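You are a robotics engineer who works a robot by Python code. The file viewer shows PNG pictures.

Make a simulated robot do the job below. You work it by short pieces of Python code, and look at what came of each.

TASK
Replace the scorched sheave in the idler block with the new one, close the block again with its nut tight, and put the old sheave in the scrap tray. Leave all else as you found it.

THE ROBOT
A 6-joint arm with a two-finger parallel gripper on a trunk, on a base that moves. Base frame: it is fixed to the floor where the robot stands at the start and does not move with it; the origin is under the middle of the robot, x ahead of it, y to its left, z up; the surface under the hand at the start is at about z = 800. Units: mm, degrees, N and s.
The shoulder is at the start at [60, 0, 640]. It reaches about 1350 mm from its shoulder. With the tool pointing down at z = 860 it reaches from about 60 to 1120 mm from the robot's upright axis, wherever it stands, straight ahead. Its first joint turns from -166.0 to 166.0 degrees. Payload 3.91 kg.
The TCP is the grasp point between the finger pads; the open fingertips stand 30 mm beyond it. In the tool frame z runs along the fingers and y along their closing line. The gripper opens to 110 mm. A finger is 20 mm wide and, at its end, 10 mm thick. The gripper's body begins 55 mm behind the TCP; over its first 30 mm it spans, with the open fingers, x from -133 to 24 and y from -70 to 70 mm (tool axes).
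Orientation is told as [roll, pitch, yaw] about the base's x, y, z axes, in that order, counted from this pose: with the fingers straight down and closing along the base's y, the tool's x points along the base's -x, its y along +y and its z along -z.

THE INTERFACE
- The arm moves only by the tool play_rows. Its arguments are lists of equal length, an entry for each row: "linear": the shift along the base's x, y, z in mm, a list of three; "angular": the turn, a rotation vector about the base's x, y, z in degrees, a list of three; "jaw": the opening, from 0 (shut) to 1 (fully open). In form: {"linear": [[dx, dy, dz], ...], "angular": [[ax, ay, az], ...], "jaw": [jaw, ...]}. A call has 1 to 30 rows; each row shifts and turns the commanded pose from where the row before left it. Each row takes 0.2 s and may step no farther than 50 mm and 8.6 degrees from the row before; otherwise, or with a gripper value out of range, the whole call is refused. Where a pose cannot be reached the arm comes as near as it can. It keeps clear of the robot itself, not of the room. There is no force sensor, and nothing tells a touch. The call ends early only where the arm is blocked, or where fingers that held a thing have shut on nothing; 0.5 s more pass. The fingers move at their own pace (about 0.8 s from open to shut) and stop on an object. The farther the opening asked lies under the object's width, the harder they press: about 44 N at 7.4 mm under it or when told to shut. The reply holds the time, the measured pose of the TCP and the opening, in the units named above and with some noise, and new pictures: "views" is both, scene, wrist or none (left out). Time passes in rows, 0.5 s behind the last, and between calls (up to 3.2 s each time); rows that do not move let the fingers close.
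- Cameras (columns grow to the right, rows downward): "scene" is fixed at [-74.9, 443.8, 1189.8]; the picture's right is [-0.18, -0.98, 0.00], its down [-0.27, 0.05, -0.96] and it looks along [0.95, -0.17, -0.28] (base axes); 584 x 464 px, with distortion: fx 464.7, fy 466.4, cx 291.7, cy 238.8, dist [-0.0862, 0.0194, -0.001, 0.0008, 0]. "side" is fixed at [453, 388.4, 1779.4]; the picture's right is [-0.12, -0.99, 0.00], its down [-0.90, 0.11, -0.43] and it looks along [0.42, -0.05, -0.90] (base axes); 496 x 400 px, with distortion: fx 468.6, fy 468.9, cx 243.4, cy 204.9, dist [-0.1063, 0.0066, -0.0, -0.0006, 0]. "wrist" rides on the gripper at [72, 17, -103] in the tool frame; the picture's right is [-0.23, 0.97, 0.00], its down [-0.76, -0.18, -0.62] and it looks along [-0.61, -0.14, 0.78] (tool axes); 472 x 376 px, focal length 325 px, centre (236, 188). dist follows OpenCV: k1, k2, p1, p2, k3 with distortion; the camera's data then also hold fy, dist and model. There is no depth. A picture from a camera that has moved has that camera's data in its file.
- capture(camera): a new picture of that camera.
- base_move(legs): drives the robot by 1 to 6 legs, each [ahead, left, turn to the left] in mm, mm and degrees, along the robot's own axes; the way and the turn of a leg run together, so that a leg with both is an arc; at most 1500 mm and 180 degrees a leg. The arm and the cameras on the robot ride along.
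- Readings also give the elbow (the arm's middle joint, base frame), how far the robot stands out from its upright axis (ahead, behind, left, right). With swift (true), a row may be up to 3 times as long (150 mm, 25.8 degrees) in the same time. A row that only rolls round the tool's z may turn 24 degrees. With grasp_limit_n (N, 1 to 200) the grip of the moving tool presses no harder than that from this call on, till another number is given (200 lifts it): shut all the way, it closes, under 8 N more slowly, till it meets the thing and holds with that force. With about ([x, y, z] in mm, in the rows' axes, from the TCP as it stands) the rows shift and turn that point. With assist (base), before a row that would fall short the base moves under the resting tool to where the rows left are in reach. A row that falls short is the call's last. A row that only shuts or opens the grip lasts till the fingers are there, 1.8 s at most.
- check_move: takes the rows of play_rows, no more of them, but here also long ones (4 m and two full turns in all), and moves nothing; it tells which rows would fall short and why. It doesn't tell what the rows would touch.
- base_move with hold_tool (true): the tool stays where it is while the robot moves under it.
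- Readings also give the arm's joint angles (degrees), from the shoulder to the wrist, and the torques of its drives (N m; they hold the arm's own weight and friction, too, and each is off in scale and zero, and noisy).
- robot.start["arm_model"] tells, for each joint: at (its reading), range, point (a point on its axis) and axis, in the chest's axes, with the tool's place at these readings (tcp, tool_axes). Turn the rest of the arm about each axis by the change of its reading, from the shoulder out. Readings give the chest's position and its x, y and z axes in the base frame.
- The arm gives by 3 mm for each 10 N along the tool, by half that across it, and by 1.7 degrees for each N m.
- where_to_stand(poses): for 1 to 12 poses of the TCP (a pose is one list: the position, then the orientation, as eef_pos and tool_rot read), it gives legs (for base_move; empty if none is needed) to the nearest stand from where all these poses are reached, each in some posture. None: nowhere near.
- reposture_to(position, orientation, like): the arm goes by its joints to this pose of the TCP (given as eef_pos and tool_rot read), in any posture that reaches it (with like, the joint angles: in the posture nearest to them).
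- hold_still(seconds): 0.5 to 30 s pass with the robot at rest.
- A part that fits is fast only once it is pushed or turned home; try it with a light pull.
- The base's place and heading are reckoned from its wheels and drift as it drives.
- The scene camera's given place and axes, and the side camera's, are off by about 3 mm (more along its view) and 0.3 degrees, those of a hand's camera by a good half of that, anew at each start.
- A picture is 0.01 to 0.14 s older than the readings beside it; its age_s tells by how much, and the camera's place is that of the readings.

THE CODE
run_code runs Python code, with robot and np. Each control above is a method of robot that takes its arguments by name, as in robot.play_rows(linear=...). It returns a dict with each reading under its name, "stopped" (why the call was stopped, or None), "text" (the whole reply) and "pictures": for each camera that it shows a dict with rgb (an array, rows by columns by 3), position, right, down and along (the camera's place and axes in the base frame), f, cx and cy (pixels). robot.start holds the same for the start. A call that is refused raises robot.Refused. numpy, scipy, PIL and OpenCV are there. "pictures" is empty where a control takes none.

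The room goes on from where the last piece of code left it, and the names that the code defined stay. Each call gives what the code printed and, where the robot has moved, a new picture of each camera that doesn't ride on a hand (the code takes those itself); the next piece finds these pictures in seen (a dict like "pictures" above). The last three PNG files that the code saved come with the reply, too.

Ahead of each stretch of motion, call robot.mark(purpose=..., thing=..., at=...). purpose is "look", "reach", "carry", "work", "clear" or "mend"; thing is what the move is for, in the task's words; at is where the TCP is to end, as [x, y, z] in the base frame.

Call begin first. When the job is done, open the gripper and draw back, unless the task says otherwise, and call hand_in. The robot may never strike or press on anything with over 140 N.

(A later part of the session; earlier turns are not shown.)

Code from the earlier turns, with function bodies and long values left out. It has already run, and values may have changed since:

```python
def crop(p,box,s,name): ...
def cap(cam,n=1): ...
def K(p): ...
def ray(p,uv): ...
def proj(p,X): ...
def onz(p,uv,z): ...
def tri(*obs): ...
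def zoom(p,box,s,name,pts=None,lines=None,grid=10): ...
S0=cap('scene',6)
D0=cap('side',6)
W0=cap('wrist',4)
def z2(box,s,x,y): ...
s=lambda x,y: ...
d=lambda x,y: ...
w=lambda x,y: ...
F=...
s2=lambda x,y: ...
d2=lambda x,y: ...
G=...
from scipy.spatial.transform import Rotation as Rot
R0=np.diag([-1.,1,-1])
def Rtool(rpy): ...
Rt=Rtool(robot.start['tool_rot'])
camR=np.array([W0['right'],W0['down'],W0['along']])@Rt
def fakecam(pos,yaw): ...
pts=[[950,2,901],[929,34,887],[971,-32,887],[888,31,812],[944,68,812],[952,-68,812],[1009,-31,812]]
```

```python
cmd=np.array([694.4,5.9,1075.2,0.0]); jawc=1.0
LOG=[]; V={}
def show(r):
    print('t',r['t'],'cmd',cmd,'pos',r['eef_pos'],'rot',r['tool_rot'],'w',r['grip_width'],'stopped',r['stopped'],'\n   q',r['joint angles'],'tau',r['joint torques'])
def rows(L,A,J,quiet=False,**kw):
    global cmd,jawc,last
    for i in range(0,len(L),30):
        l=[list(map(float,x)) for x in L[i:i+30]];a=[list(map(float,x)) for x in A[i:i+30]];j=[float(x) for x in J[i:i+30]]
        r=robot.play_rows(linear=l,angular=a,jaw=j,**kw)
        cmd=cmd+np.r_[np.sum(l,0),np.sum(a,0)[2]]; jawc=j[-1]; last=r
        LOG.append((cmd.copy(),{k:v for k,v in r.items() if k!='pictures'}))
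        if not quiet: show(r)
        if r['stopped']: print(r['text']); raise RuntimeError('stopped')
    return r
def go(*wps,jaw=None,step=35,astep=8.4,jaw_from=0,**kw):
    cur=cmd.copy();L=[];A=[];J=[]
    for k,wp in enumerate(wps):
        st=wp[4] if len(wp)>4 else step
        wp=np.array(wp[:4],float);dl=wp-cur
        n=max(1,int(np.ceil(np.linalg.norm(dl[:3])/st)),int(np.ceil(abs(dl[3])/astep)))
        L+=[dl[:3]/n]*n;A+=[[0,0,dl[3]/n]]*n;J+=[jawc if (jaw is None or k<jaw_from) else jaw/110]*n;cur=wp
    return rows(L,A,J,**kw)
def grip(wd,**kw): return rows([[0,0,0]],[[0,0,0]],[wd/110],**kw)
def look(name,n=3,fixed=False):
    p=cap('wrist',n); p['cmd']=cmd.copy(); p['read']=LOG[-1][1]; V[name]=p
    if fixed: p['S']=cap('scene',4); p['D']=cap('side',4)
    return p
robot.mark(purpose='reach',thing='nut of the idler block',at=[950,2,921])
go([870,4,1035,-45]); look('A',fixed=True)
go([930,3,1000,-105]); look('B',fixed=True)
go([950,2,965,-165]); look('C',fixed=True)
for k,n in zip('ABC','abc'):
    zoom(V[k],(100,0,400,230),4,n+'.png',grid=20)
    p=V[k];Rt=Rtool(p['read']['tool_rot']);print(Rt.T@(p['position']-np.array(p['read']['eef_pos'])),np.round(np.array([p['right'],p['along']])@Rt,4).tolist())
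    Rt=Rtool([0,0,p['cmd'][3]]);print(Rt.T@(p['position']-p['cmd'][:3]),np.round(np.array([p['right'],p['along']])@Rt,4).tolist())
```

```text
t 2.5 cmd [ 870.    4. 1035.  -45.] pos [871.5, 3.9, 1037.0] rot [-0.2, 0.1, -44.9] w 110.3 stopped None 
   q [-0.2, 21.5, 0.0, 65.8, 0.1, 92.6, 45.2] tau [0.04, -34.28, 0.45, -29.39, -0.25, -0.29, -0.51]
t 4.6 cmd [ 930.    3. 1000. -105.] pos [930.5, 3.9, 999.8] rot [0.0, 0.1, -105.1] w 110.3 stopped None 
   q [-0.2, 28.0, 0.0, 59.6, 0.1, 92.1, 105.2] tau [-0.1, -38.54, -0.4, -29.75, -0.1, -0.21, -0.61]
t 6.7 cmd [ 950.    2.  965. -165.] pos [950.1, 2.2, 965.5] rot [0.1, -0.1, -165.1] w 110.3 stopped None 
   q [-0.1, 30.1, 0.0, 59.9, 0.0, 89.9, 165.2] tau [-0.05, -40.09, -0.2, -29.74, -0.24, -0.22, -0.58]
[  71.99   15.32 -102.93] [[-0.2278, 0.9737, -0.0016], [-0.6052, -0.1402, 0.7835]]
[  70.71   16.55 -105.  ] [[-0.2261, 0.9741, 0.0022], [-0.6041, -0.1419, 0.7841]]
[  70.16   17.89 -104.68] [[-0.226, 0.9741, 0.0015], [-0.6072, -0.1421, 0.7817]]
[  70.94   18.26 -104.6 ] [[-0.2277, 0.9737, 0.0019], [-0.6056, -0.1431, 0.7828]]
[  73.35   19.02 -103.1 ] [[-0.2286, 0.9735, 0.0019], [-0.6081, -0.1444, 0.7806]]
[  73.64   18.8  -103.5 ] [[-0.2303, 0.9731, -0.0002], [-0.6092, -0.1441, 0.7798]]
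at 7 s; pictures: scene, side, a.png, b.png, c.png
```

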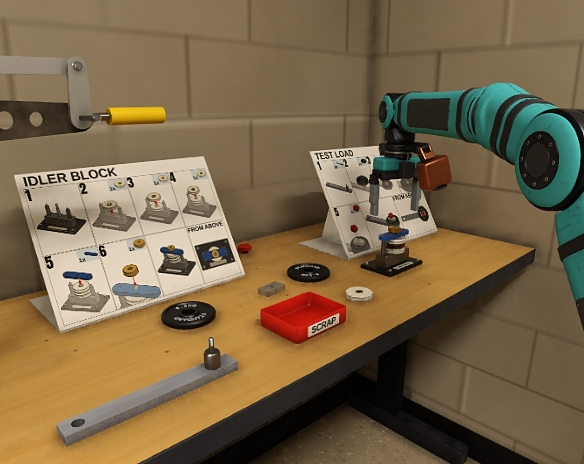

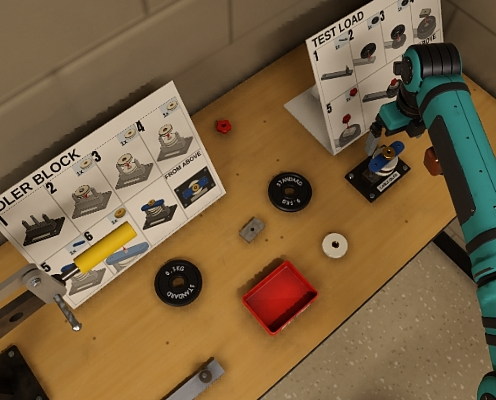

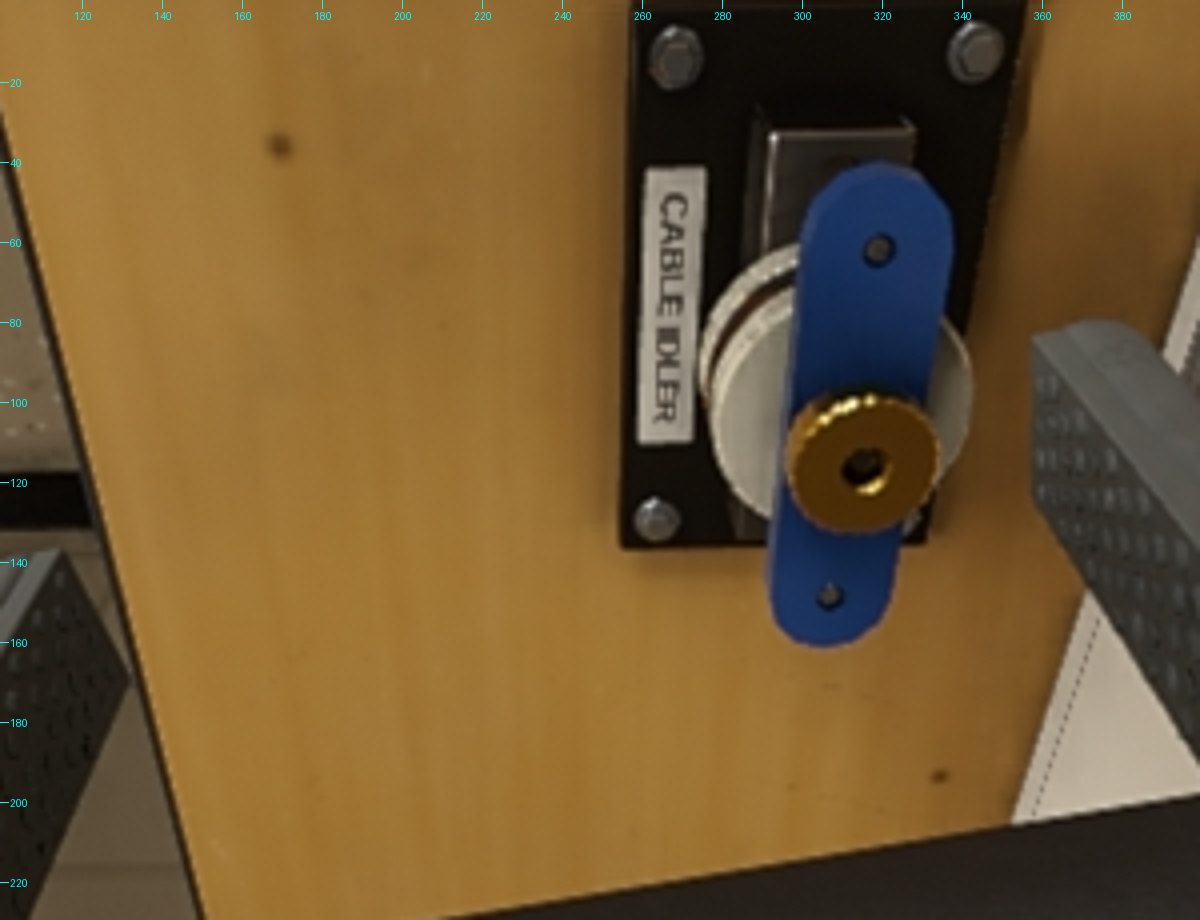

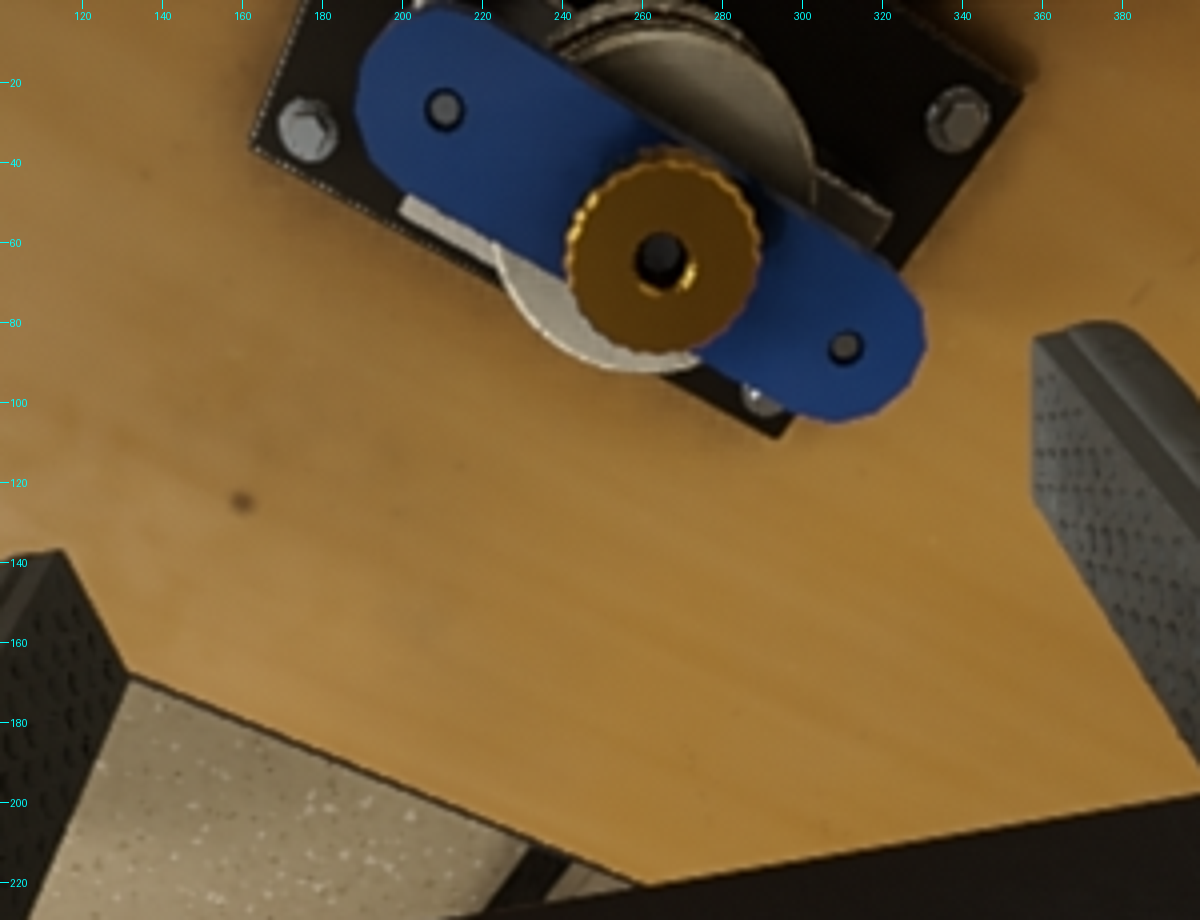

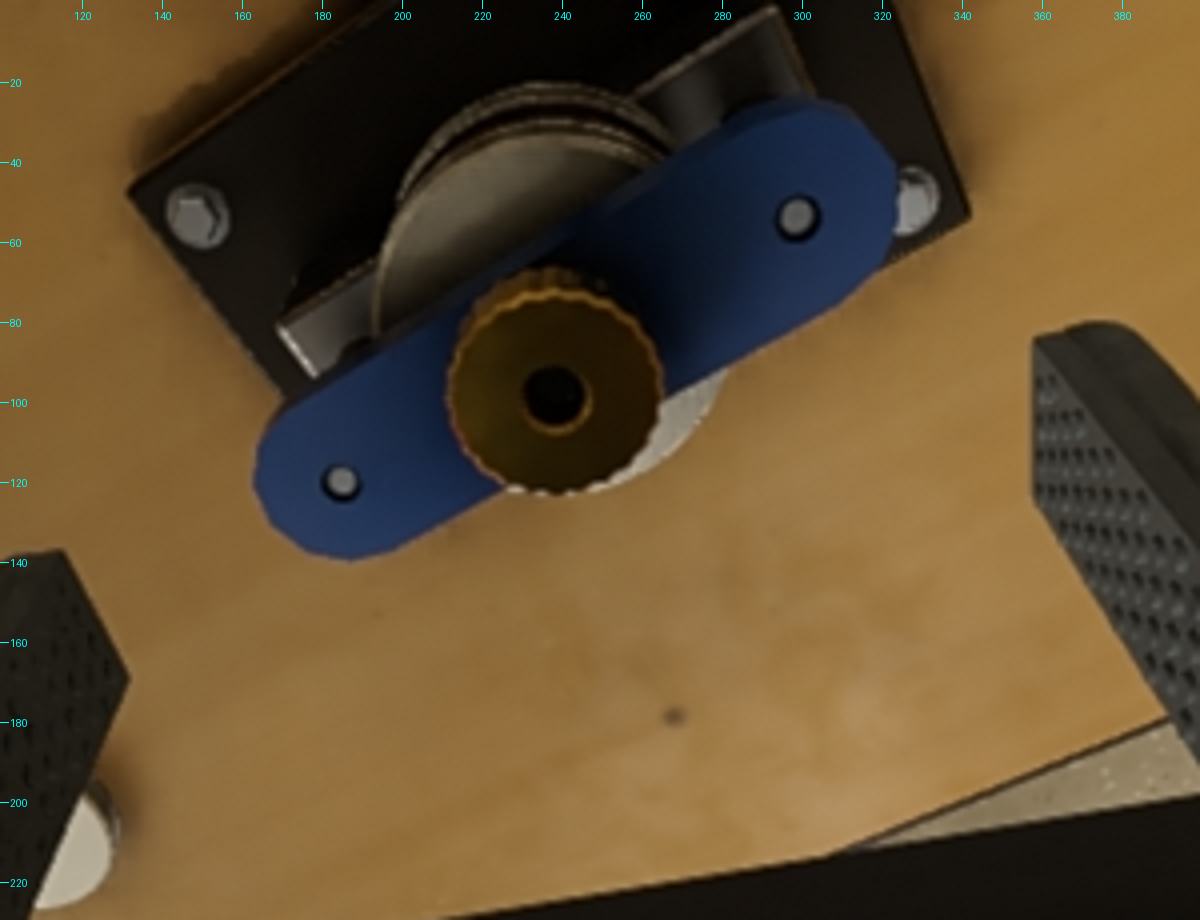

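```python
from scipy.optimize import least_squares
W0['cmd']=np.array([694.4,5.9,1075.2,0.0]); V['0']=W0
OBS=[]
def ob(view,box,sc,**kw):
    for k,xy in kw.items(): OBS.append((view,k,np.array(z2(box,sc,*xy))))
ob('0',(200,30),5,new=(846,208),knot=(125,494),sN=(426,678),sL=(577,811),sR=(135,906))
ob('A',(100,0),4,knot=(279,147),sN=(677,58),sL=(976,51),sR=(657,519),hL=(878.5,249),hR=(829.5,595.5),nut=(866,470),knot2=(940,776))
ob('B',(100,0),4,knot=(242,502),sN=(307,130),sF=(959,120),hL=(445,109.5),hR=(845,347.5),nut=(663,262))
ob('C',(100,0),4,knot=(674,716),sL=(198,216),hL=(341.5,482.5),hR=(797.5,218),nut=(556,398))
ob('S',(335,200),10,new=(243,914),knot=(942,839),sN=(549,703),sL=(316,630),sR=(820,600),nut=(594,268),hL=(499,354),hR=(688,297))
ob('D',(310,125),8,new=(203,956),knot=(771,771),sN=(497,567),sL=(329,410),sR=(762,343),nut=(631,215),hL=(524,319),hR=(709,166))
for k,v in G.items():
    if k!='tipL': OBS+= [('S',k,np.array(v[0][1])),('D',k,np.array(v[1][1]))]
ob('D',(0,0),2.5,knot2=(1003,301))
TOOL=[((10,55,30),z2((100,0),4,1033,340)),((-10,55,30),z2((100,0),4,1033,500)),((10,-55,30),z2((100,0),4,62,549)),((-10,-55,30),z2((100,0),4,130,680))]
Rs=[np.array([V[k]['right'],V[k]['down'],V[k]['along']])@Rtool([0,0,V[k]['cmd'][3]]) for k in V]
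camR0=Rot.from_matrix(Rs).mean().as_matrix(); camt0=np.array([72,17,-103.3])
def wcam(c,he,dp=np.zeros(6)):
    R=Rot.from_rotvec(np.radians(dp[3:])).as_matrix()@Rtool([0,0,c[3]])
    A=Rot.from_rotvec(np.radians(he[3:6])).as_matrix()@camR0@R.T
    return dict(position=np.array(c[:3])+dp[:3]+R@(camt0+he[:3]),right=A[0],down=A[1],along=A[2],f=324.9*(1+he[6]),cx=235.5,cy=187.5)
def fcam(p,e):
    q=dict(p);A=Rot.from_rotvec(np.radians(e[3:])).as_matrix()@np.array([p['right'],p['down'],p['along']])
    q.update(position=p['position']+e[:3],right=A[0],down=A[1],along=A[2]);return q
def BA(verbose=True,sp=.4,sa=.06):
    global HE,PT,CAM,ES,ED,DP
    views=sorted({o[0] for o in OBS}-{'S','D'}); names=sorted({o[1] for o in OBS})
    c0={v:wcam(V[v]['cmd'],np.zeros(7)) for v in views};c0['S']=S0;c0['D']=D0
    names=[n for n in names if sum(o[1]==n for o in OBS)>1]
    X0=np.array([tri(*[(c0[o[0]],o[2]) for o in OBS if o[1]==n])[0] for n in names])
    O=[o for o in OBS if o[1] in names]
    def un(x):
        he=x[:7];es=x[7:13];ed=x[13:19];dp=x[19:19+6*len(views)].reshape(-1,6);X=x[19+6*len(views):].reshape(-1,3)
        c={v:wcam(V[v]['cmd'],he,dp[i]) for i,v in enumerate(views)};c['S']=fcam(S0,es);c['D']=fcam(D0,ed)
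        return he,es,ed,dp,dict(zip(names,X)),c
    def res(x):
        he,es,ed,dp,X,c=un(x);r=[]
        for v,n,uv in O: r+=list((proj(c[v],X[n])[0]-uv)/(.3 if n not in G else .6))
        t=wcam([0,0,0,0],he)
        for P_,uv in TOOL: r+=list((proj(t,R0@np.array(P_,float))[0]-uv)/1.5)
        r+=list(he/[1.7,1.7,1.7,.2,.2,.2,.004])+list(es/[4,3,3,.3,.3,.3])+list(ed/[3,3,4,.3,.3,.3])+list((dp/[sp,sp,sp,sa,sa,sa]).ravel())
        return np.array(r)
    sol=least_squares(res,np.r_[np.zeros(19+6*len(views)),X0.ravel()],x_scale='jac')
    HE,ES,ED,dp,PT,CAM=un(sol.x);DP=dict(zip(views,dp))
    for v in views: CAM[v]['rgb']=V[v]['rgb']
    sd=np.sqrt(np.diag(np.linalg.inv(sol.jac.T@sol.jac)))
    if verbose:
        print('cost',sol.cost,'HE',HE,HE[6],sd[:7],'\nES',ES,'ED',ED);print(DP)
        for i,n in enumerate(names): print(n,PT[n],sd[19+6*len(views)+3*i:][:3],[ (o[0],(proj(CAM[o[0]],PT[n])[0]-o[2]).round(1).tolist()) for o in O if o[1]==n])
        for P_,uv in TOOL: print(P_,proj(wcam([0,0,0,0],HE),R0@np.array(P_,float))[0]-uv)
BA()
print((PT['hL']+PT['hR'])/2, np.degrees(np.arctan2(*(PT['hR']-PT['hL'])[[1,0]])),np.linalg.norm(PT['hR']-PT['hL']))
```

```text
cost 20.19855415797618 HE [-0.6  -0.36 -0.57  0.01 -0.15 -0.1  -0.  ] -0.00037813991500274896 [0.56 0.42 0.8  0.1  0.09 0.11 0.  ] 
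ES [-1.92  0.44 -1.99  0.49 -0.05  0.16] ED [-2.03 -0.25 -3.25  0.11 -0.11  0.02]
{'0': array([ 0.23, -0.03,  0.07,  0.01, -0.03, -0.03]), 'A': array([-0.3 ,  0.17, -0.1 ,  0.02,  0.04, -0.  ]), 'B': array([-0.14,  0.03, -0.06, -0.  , -0.01,  0.02]), 'C': array([ 0.26, -0.18,  0.16, -0.01,  0.01,  0.01])}
block [839.4  318.97 811.18] [2.09 1.25 2.22] [('S', [0.1, -0.0]), ('D', [-0.1, 0.0])]
card2BL [708.05 715.71 800.98] [2.44 2.13 2.74] [('S', [-0.4, -0.1]), ('D', [0.5, -0.1])]
card2BR [941.76 367.01 800.74] [2.46 1.36 2.49] [('S', [0.0, -0.0]), ('D', [-0.0, 0.0])]
card2TR [1066.78  449.83 1061.51] [2.74 1.48 2.3 ] [('S', [0.4, 0.0]), ('D', [-0.3, 0.0])]
cardBL [1011.6    94.47  800.12] [2.53 1.46 2.48] [('S', [-0.2, 0.0]), ('D', [0.2, 0.0])]
cardBR [1226.22 -266.75  800.22] [3.85 2.8  3.24] [('S', [0.4, -0.1]), ('D', [-0.3, -0.0])]
cardTL [1139.39  172.73 1062.35] [2.77 1.46 2.17] [('S', [-0.1, 0.0]), ('D', [0.1, 0.0])]
hL [928.48  32.61 882.74] [0.34 0.34 0.87] [('A', [0.1, 0.2]), ('B', [-0.2, 0.0]), ('C', [0.1, -0.1]), ('S', [-0.0, 0.0]), ('D', [-0.0, 0.1])]
hR [970.55 -32.98 882.72] [0.35 0.37 0.95] [('A', [-0.0, 0.2]), ('B', [-0.0, -0.1]), ('C', [0.1, 0.0]), ('S', [-0.4, -0.1]), ('D', [-0.1, 0.4])]
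k1 [616.74 523.25 798.69] [2.01 1.57 2.3 ] [('S', [0.1, 0.0]), ('D', [-0.2, 0.0])]
k2 [642.18 673.91 799.39] [2.28 2.   2.6 ] [('S', [0.1, 0.0]), ('D', [-0.1, 0.0])]
knob [1118.63  352.46  816.69] [3.16 1.49 2.86] [('S', [0.1, -0.0]), ('D', [-0.1, 0.0])]
knot [819.73 -37.2  796.9 ] [0.39 0.34 1.07] [('0', [0.2, -0.1]), ('A', [0.2, -0.2]), ('B', [0.3, 0.1]), ('C', [0.2, 0.2]), ('S', [0.1, -0.1]), ('D', [0.0, 0.0])]
knot2 [1097.12 -103.06  794.81] [ 8.    5.42 10.86] [('A', [0.0, -0.0]), ('D', [0.1, -0.0])]
new [781.23 141.8  808.51] [0.67 0.57 1.19] [('0', [-0.0, 0.1]), ('S', [0.0, -0.0]), ('D', [-0.1, 0.1])]
nut [949.72  -0.11 897.23] [0.33 0.33 0.86] [('A', [0.1, -0.1]), ('B', [0.0, 0.2]), ('C', [-0.1, -0.1]), ('S', [0.3, -0.1]), ('D', [0.0, 0.1])]
sL [946.12  68.17 808.32] [0.41 0.44 1.09] [('0', [-0.0, 0.1]), ('A', [-0.2, -0.0]), ('C', [-0.2, 0.0]), ('S', [0.1, 0.4]), ('D', [0.2, -0.4])]
sN [888.97  31.09 808.17] [0.38 0.37 1.06] [('0', [-0.1, 0.4]), ('A', [-0.3, -0.1]), ('B', [0.0, -0.1]), ('S', [-0.2, 0.2]), ('D', [0.0, -0.2])]
sR [953.48 -68.44 806.74] [0.65 0.54 1.33] [('0', [-0.1, -0.3]), ('A', [0.0, 0.0]), ('S', [0.0, -0.2]), ('D', [-0.1, -0.2])]
trayFar [751.51 256.23 828.53] [1.82 1.18 2.  ] [('S', [0.0, -0.0]), ('D', [-0.0, -0.0])]
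trayL [682.02 360.42 829.09] [1.82 1.25 2.03] [('S', [0.3, -0.0]), ('D', [-0.3, 0.0])]
trayNear [600.92 309.22 834.64] [1.67 1.22 1.93] [('S', [-0.3, 0.0]), ('D', [0.4, 0.0])]
trayR [671.   205.33 834.02] [1.65 1.17 1.9 ] [('S', [-0.1, 0.0]), ('D', [0.1, 0.0])]
weight1 [923.35 219.97 809.37] [2.24 1.27 2.29] [('S', [0.1, -0.0]), ('D', [-0.1, -0.0])]
(10, 55, 30) [-0.84 -0.5 ]
(-10, 55, 30) [-0.81  1.2 ]
(10, -55, 30) [ 0.77 -0.11]
(-10, -55, 30) [1.63 1.02]
[949.52  -0.18 882.73] -57.32502378290591 77.92326462079255
at 7 s; pictures: none, as the robot has not moved
```

```python
AX=np.array([949.6,-0.15]); YAW=-57.3
robot.mark(purpose='reach',thing='nut of the idler block',at=[949.6,-0.2,916])
go([*AX,935,-165,16],[*AX,916,-165,10],jaw=48); look('n0',fixed=True)
def circ(c,r,z,n=48):
    t=np.linspace(0,2*np.pi,n); return np.c_[c[0]+r*np.cos(t),c[1]+r*np.sin(t),np.full(n,z)]
def wc(name):
    c=wcam(V[name]['cmd'],HE); c['rgb']=V[name]['rgb']; return c
zoom(wc('n0'),(120,20,380,230),4.5,'a.png',lines=[circ(AX,15,897.2),circ(PT['hL'],3,882.7),circ(PT['hR'],3,882.7)],grid=20)
zoom(V['n0']['S'],(350,180,440,280),10,'b.png')
```

```text
t 7.9 cmd [ 949.6    -0.15  916.   -165.  ] pos [950.0, 0.5, 916.6] rot [0.0, -0.3, -165.2] w 47.9 stopped None 
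   q [-0.1, 29.9, 0.0, 65.3, 0.0, 84.8, 165.2] tau [-0.45, -40.37, -0.56, -28.8, -0.16, -0.17, -0.4]
at 8 s; pictures: scene, side, a.png, b.png
```

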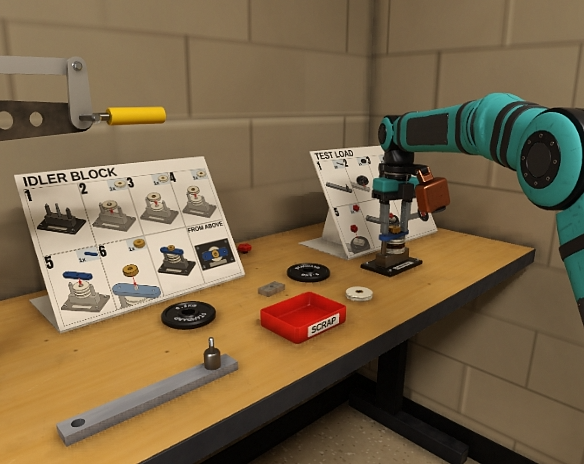

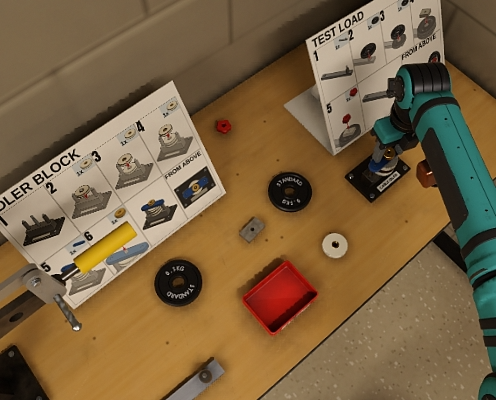

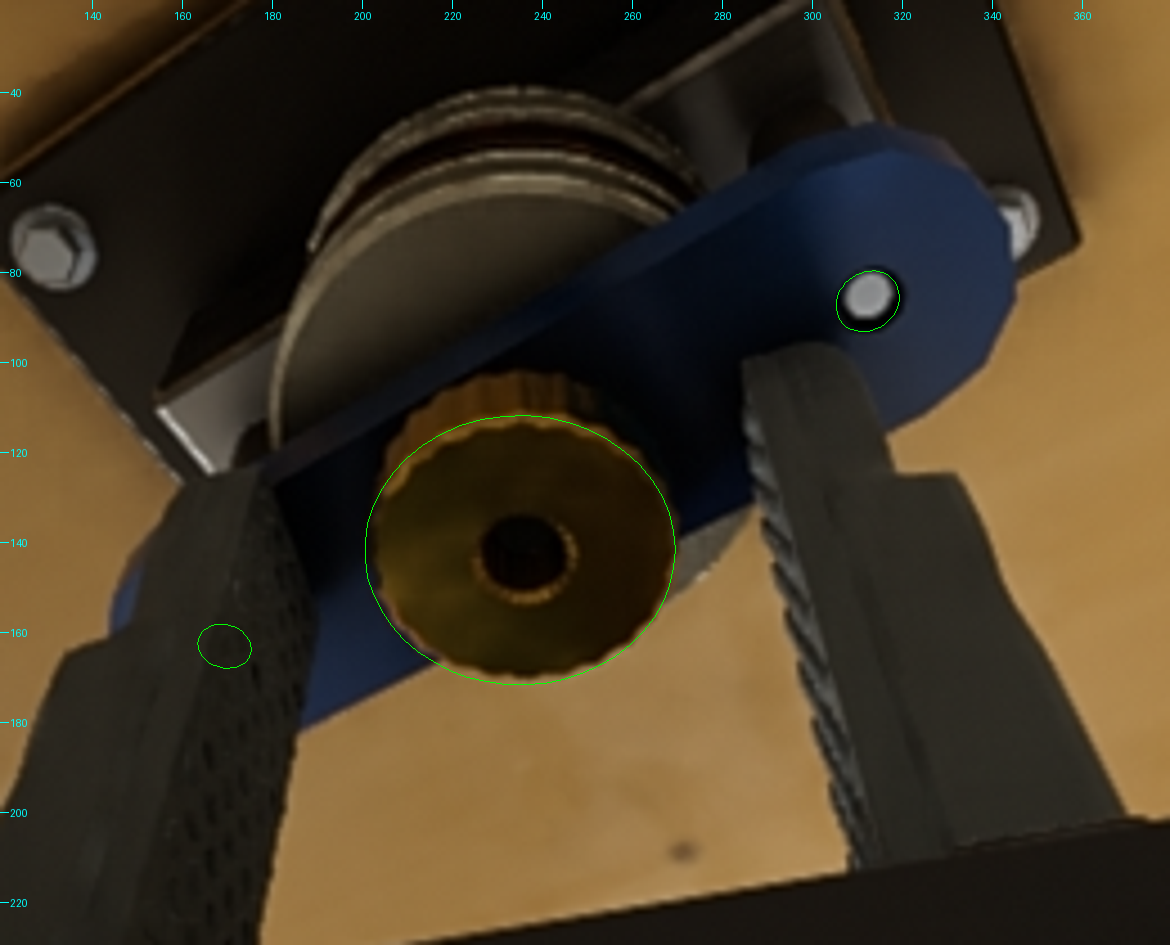

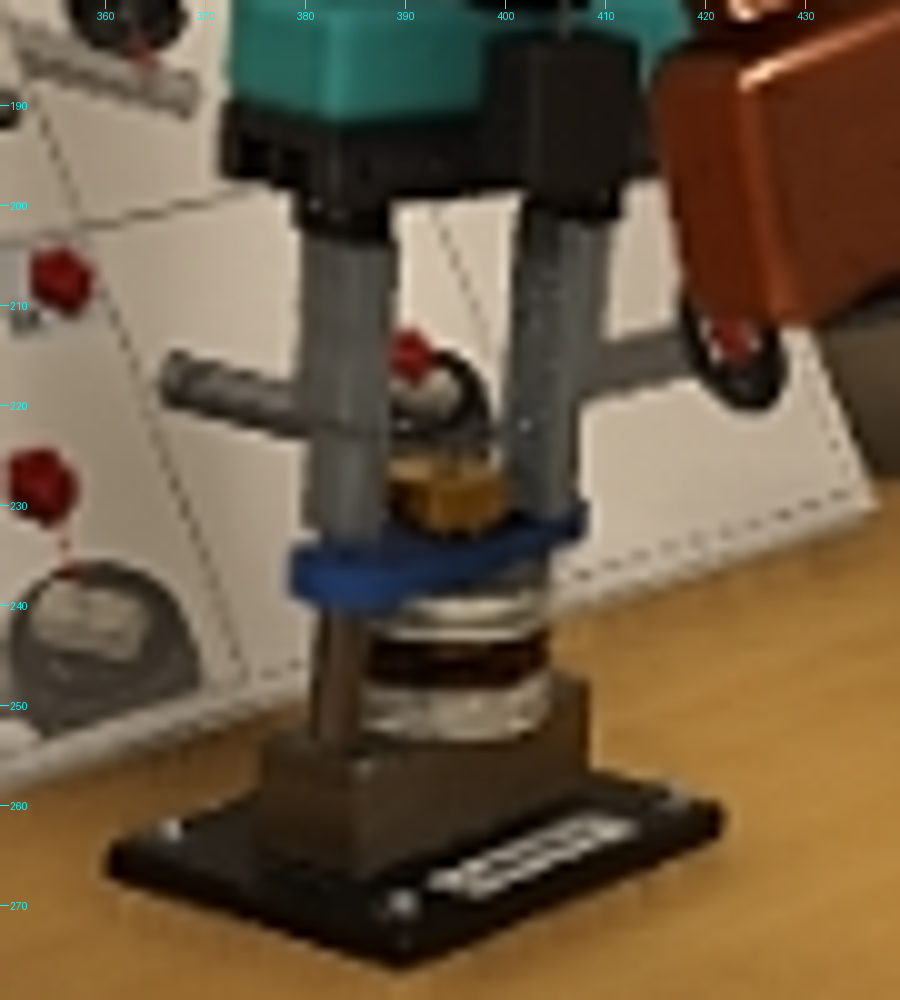

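```python
robot.mark(purpose='work',thing='nut of the idler block',at=[949.6,-0.2,918])
grip(0); look('n1')
go([*AX,916.1,-145],astep=10); look('n2')
go([*AX,916.6,YAW],astep=18); look('n3',fixed=True)
for k,n in zip(['n1','n2','n3'],'abc'):
    zoom(wc(k),(120,0,380,230),4,n+'.png',lines=[circ(AX,15,897.2),circ(PT['hL'],3,882.7),circ(PT['hR'],3,882.7)],grid=20)
```

```text
t 8.4 cmd [ 949.6    -0.15  916.   -165.  ] pos [950.1, -0.1, 916.5] rot [0.1, -0.2, -165.1] w 28.5 stopped None 
   q [-0.1, 29.9, 0.0, 65.4, -0.2, 84.6, 165.2] tau [-0.9, -41.53, 0.33, -30.48, 0.16, -0.19, -0.56]
t 9.3 cmd [ 949.6    -0.15  916.1  -145.  ] pos [950.0, -0.1, 916.6] rot [0.1, -0.2, -145.0] w 28.5 stopped None 
   q [-0.1, 29.9, 0.0, 65.4, -0.2, 84.6, 145.1] tau [-1.15, -41.22, -0.71, -31.24, 0.21, -0.1, -0.53]
t 10.7 cmd [949.6   -0.15 916.6  -57.3 ] pos [949.8, -0.0, 916.9] rot [0.0, -0.2, -57.2] w 28.5 stopped None 
   q [-0.1, 29.7, 0.0, 65.5, -0.2, 84.3, 57.3] tau [-0.56, -40.61, -0.11, -30.3, -0.01, -0.32, -0.47]
at 11 s; pictures: scene, side, a.png, b.png, c.png
```

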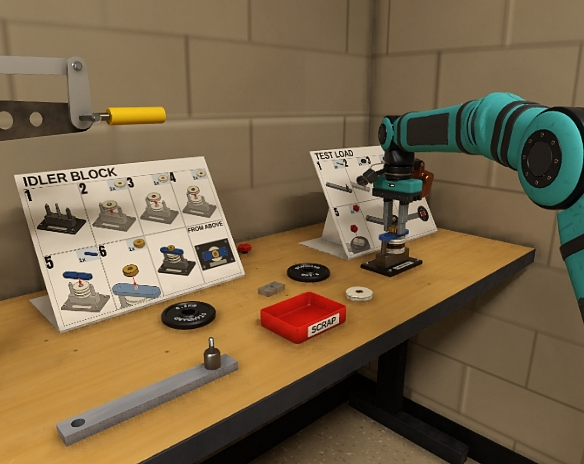

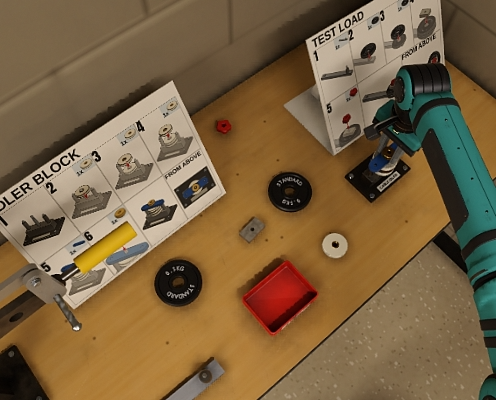

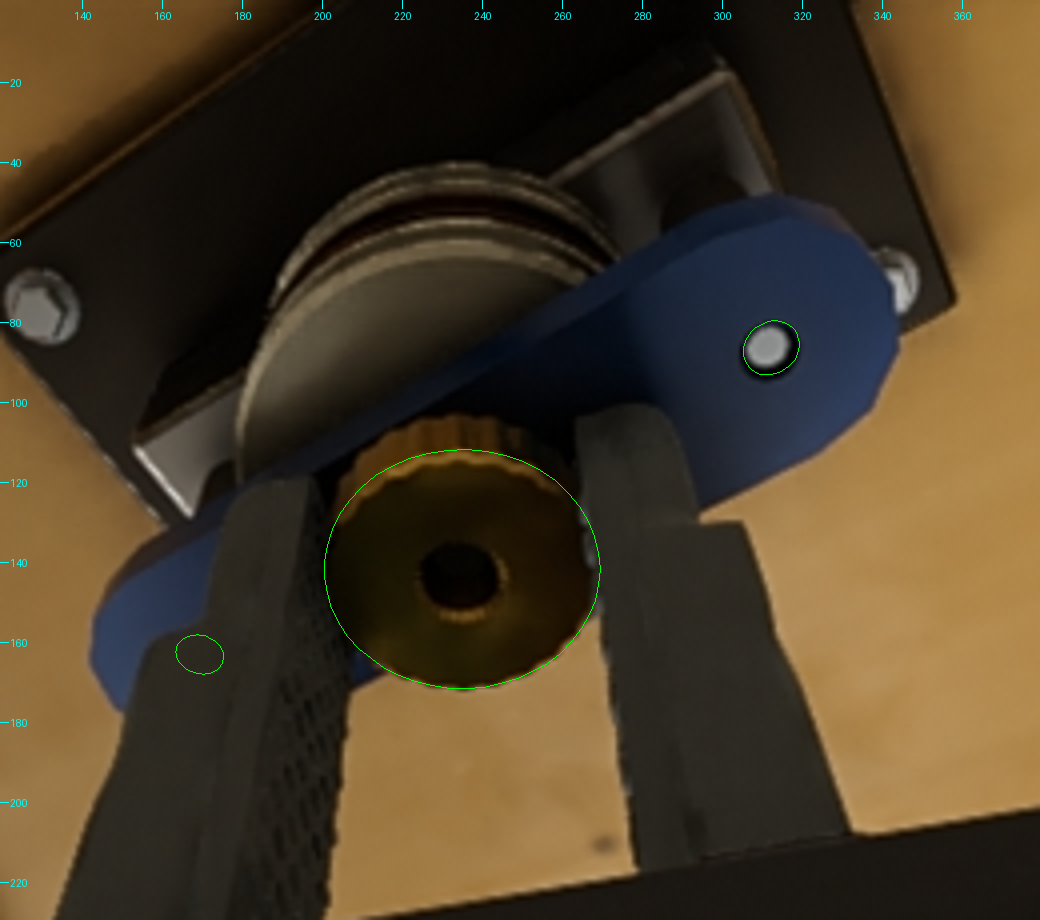

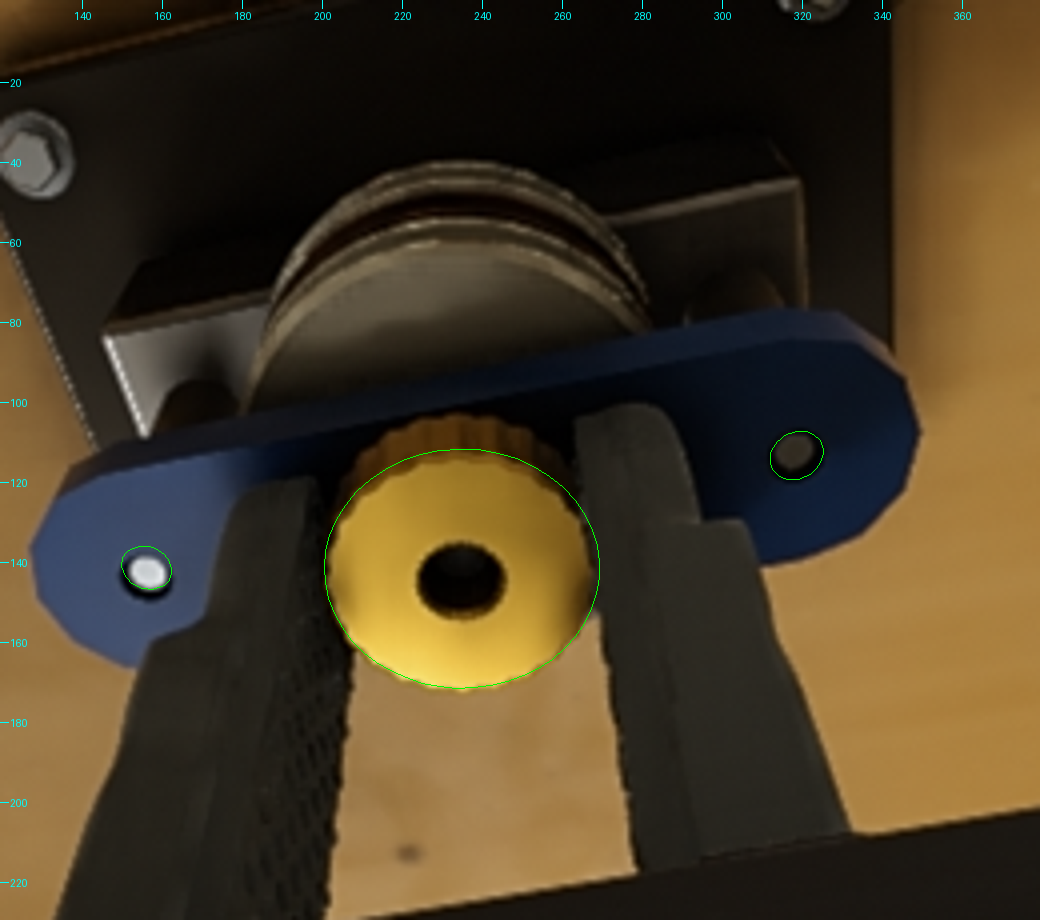

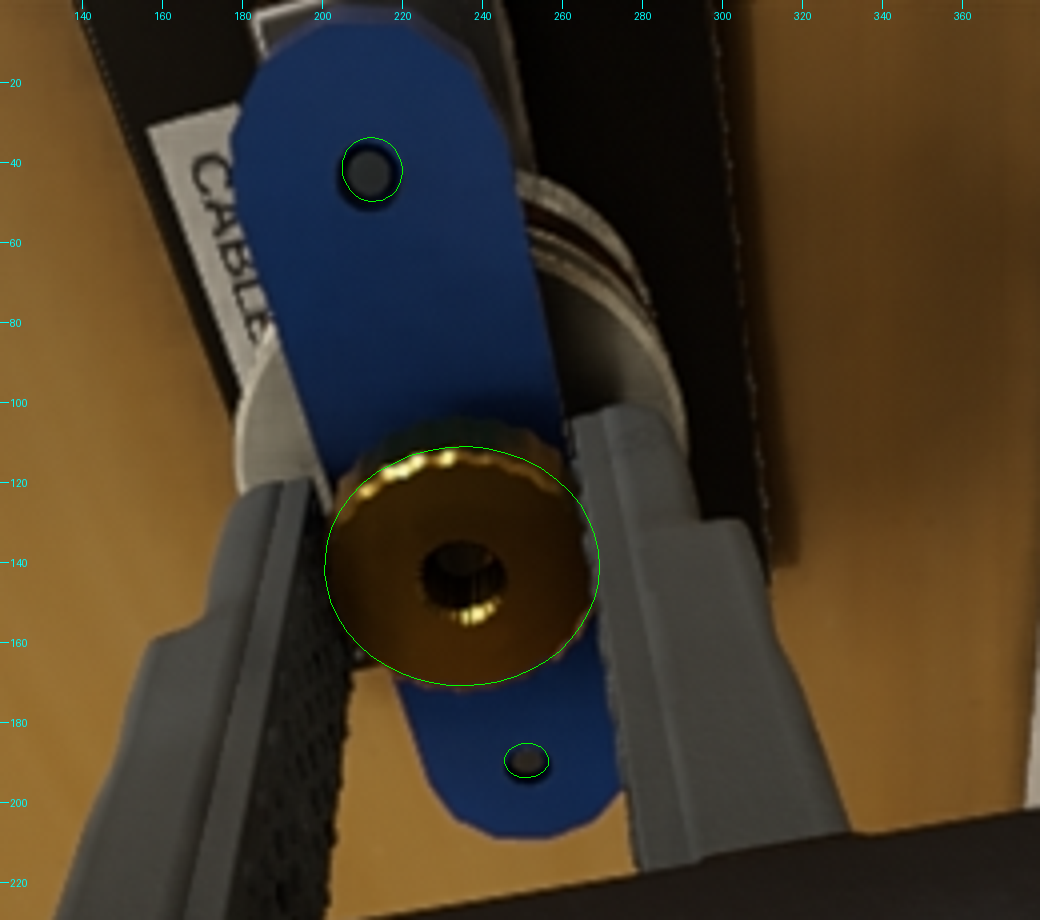

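```python
go([*AX,918.5,165],astep=20); look('n4',fixed=True)
for k,n in zip(['n4'],'abc'):
    zoom(wc(k),(120,0,380,230),4,n+'.png',lines=[circ(AX,15,897.2),circ(PT['hL'],3,882.7),circ(PT['hR'],3,882.7)],grid=20)
zoom(V['n4']['S'],(350,180,440,280),10,'b.png')
```

```text
t 13.7 cmd [949.6   -0.15 918.5  165.  ] pos [950.4, 0.1, 917.8] rot [-0.1, 0.0, 165.1] w 28.5 stopped None 
   q [0.0, 29.7, 0.0, 65.4, 0.1, 84.4, -165.1] tau [-1.53, -42.8, -0.61, -34.47, 0.07, -0.04, -0.39]
at 14 s; pictures: scene, side, a.png, b.png
```

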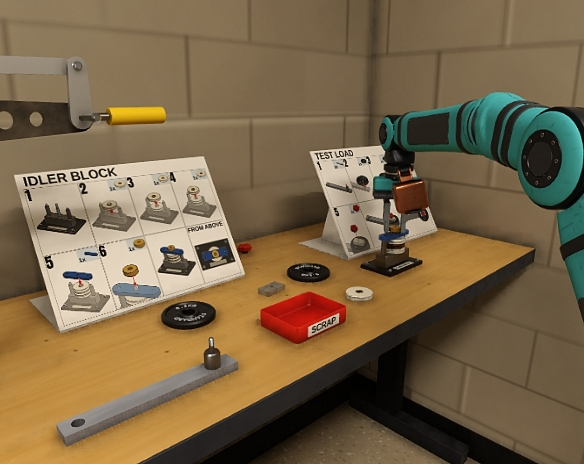

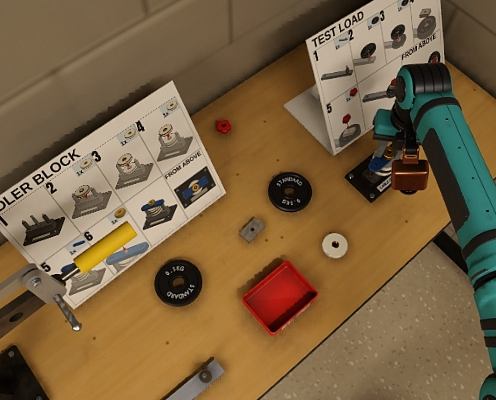

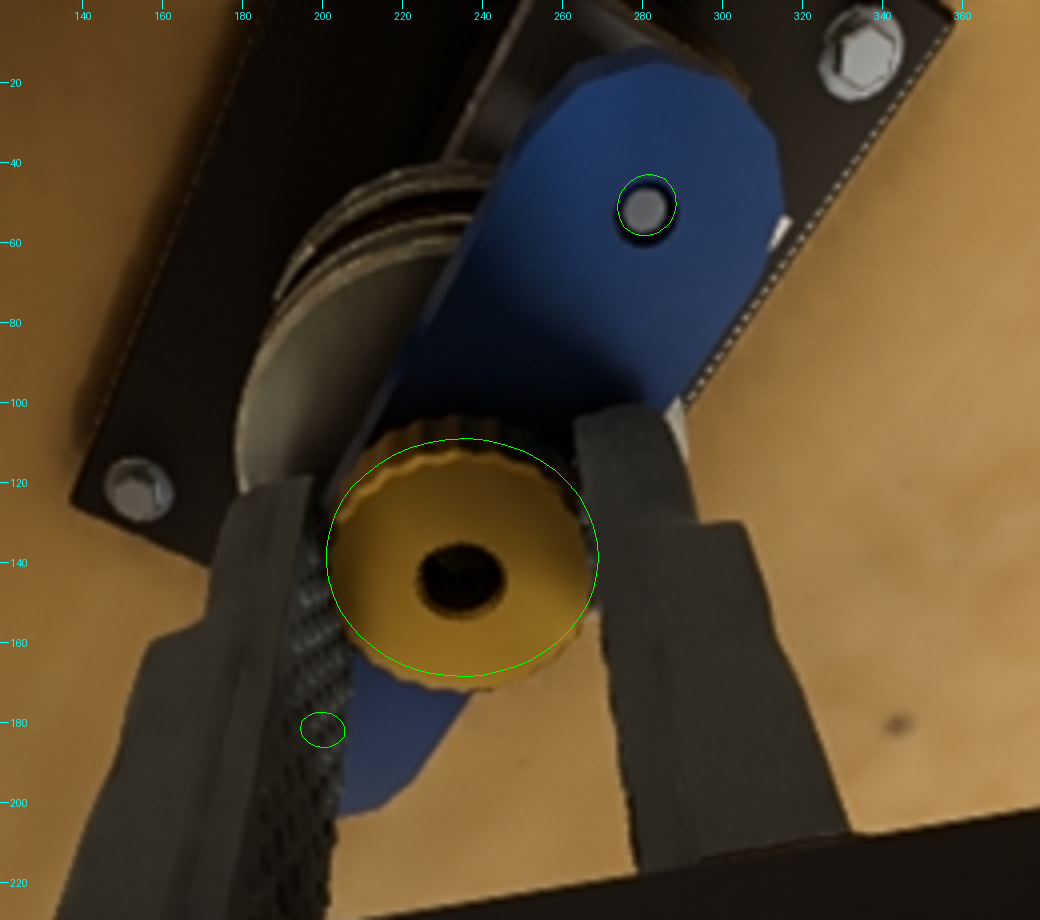

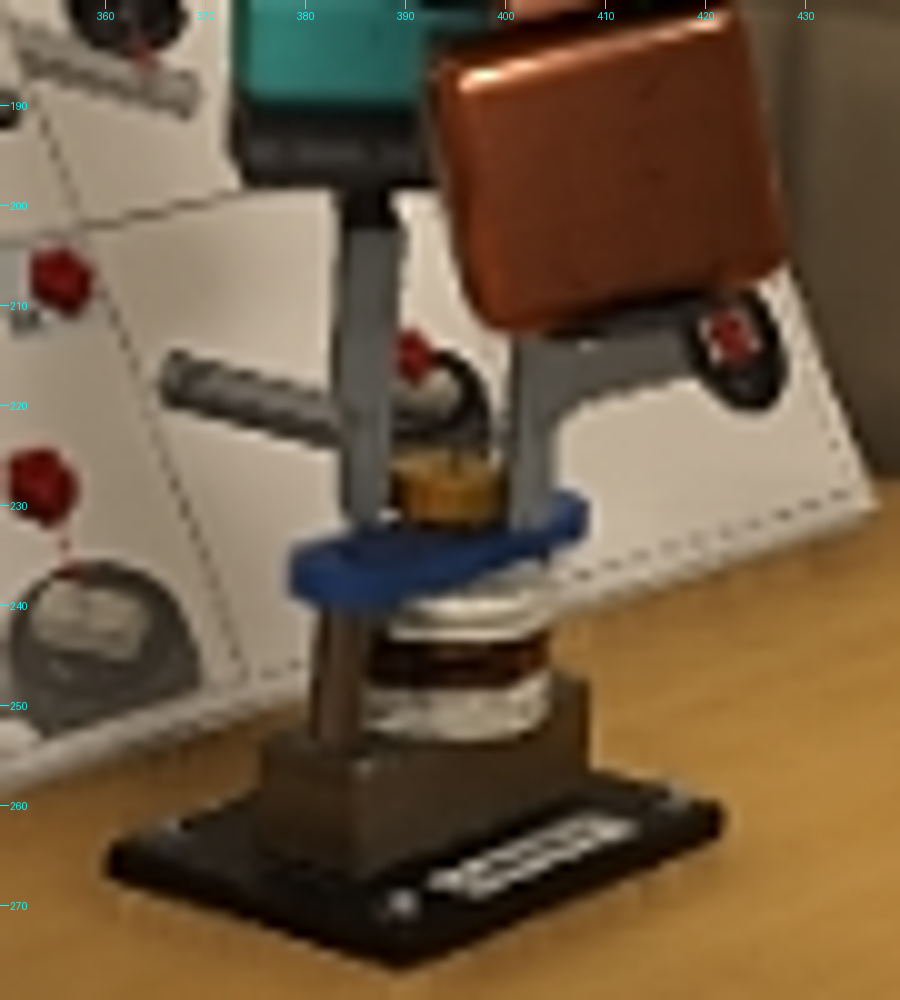

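```python
grip(42,quiet=True)
go([*AX,917.2,-165],astep=23.9); look('n5')
grip(0)
go([*AX,919.8,165],astep=22); look('n6',fixed=True)
for k,n in zip(['n5','n6'],'abc'):
    zoom(wc(k),(120,0,380,230),4,n+'.png',lines=[circ(AX,15,897.2),circ(PT['hL'],3,882.7),circ(PT['hR'],3,882.7)],grid=20)
```

```text
t 17.6 cmd [ 949.6    -0.15  917.2  -165.  ] pos [949.7, 0.4, 918.3] rot [-0.3, -0.1, -165.0] w 42.5 stopped None 
   q [0.0, 29.8, 0.0, 65.2, 0.2, 84.8, 165.0] tau [0.0, -39.65, -0.09, -29.3, -0.18, -0.13, -0.43]
t 18.1 cmd [ 949.6    -0.15  917.2  -165.  ] pos [949.1, -0.7, 919.2] rot [-0.2, -0.2, -165.0] w 28.5 stopped None 
   q [0.0, 29.9, 0.0, 65.1, 0.1, 84.9, 165.0] tau [-1.23, -39.29, 0.01, -27.28, 0.0, -0.2, -0.68]
t 21.7 cmd [949.6   -0.15 919.8  165.  ] pos [949.5, 0.1, 919.4] rot [-0.1, -0.2, 165.1] w 28.4 stopped None 
   q [0.0, 29.8, 0.0, 65.1, 0.2, 84.9, -165.1] tau [-0.82, -40.8, 0.45, -29.88, -0.03, -0.14, -0.31]
at 22 s; pictures: scene, side, a.png, b.png
```

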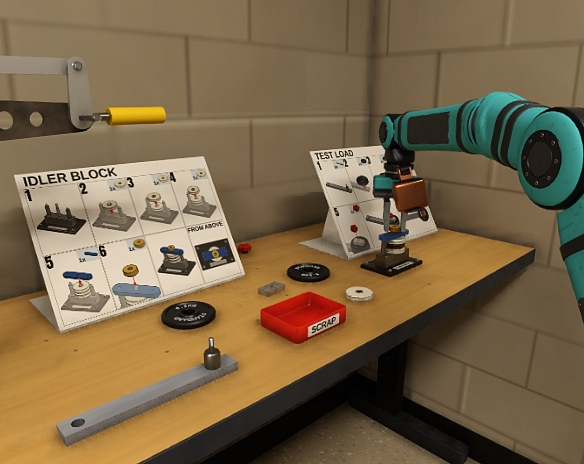

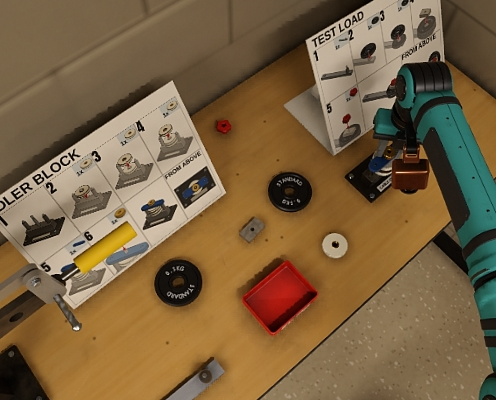

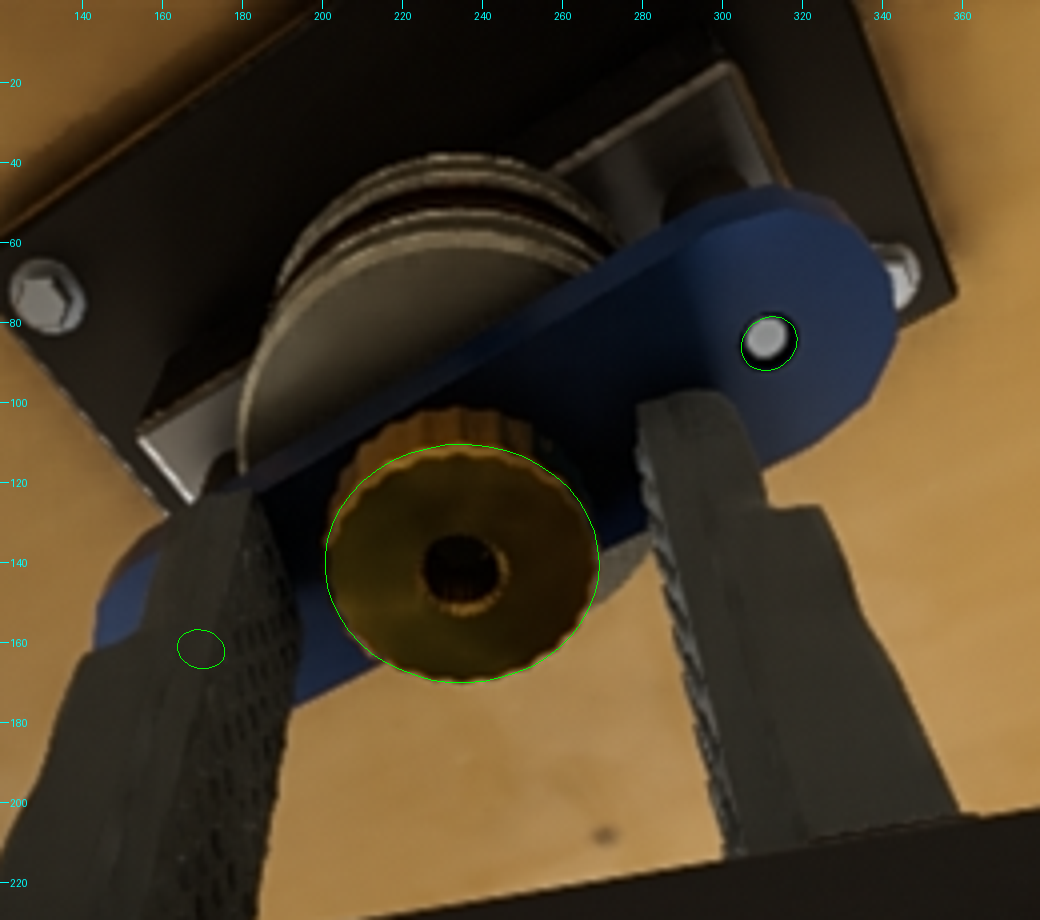

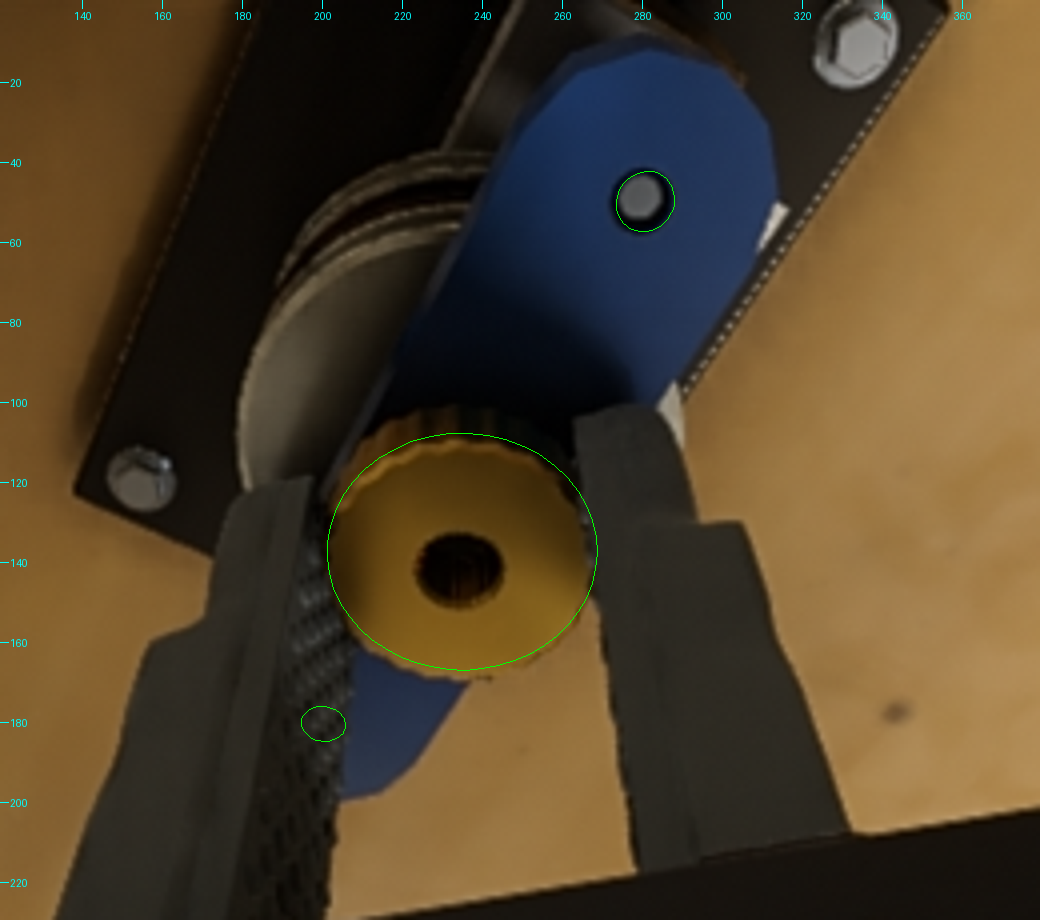

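```python
go([*AX,922.6,165],step=1.5); look('n7',fixed=True)
zoom(wc('n7'),(120,0,380,230),4,'a.png',lines=[circ(AX,15,897.2),circ(PT['hL'],3,882.7),circ(PT['hR'],3,882.7)],grid=20)
zoom(V['n7']['S'],(350,180,440,280),10,'b.png')
```

```text
t 22.2 cmd [949.6   -0.15 922.6  165.  ] pos [949.5, 0.1, 919.4] rot [-0.1, -0.2, 165.2] w 28.4 stopped None 
   q [0.0, 29.8, 0.0, 65.1, 0.2, 85.0, -165.2] tau [-0.78, -45.59, 0.0, -35.66, 0.2, -0.34, -0.6]
at 22 s; pictures: scene, side, a.png, b.png
```

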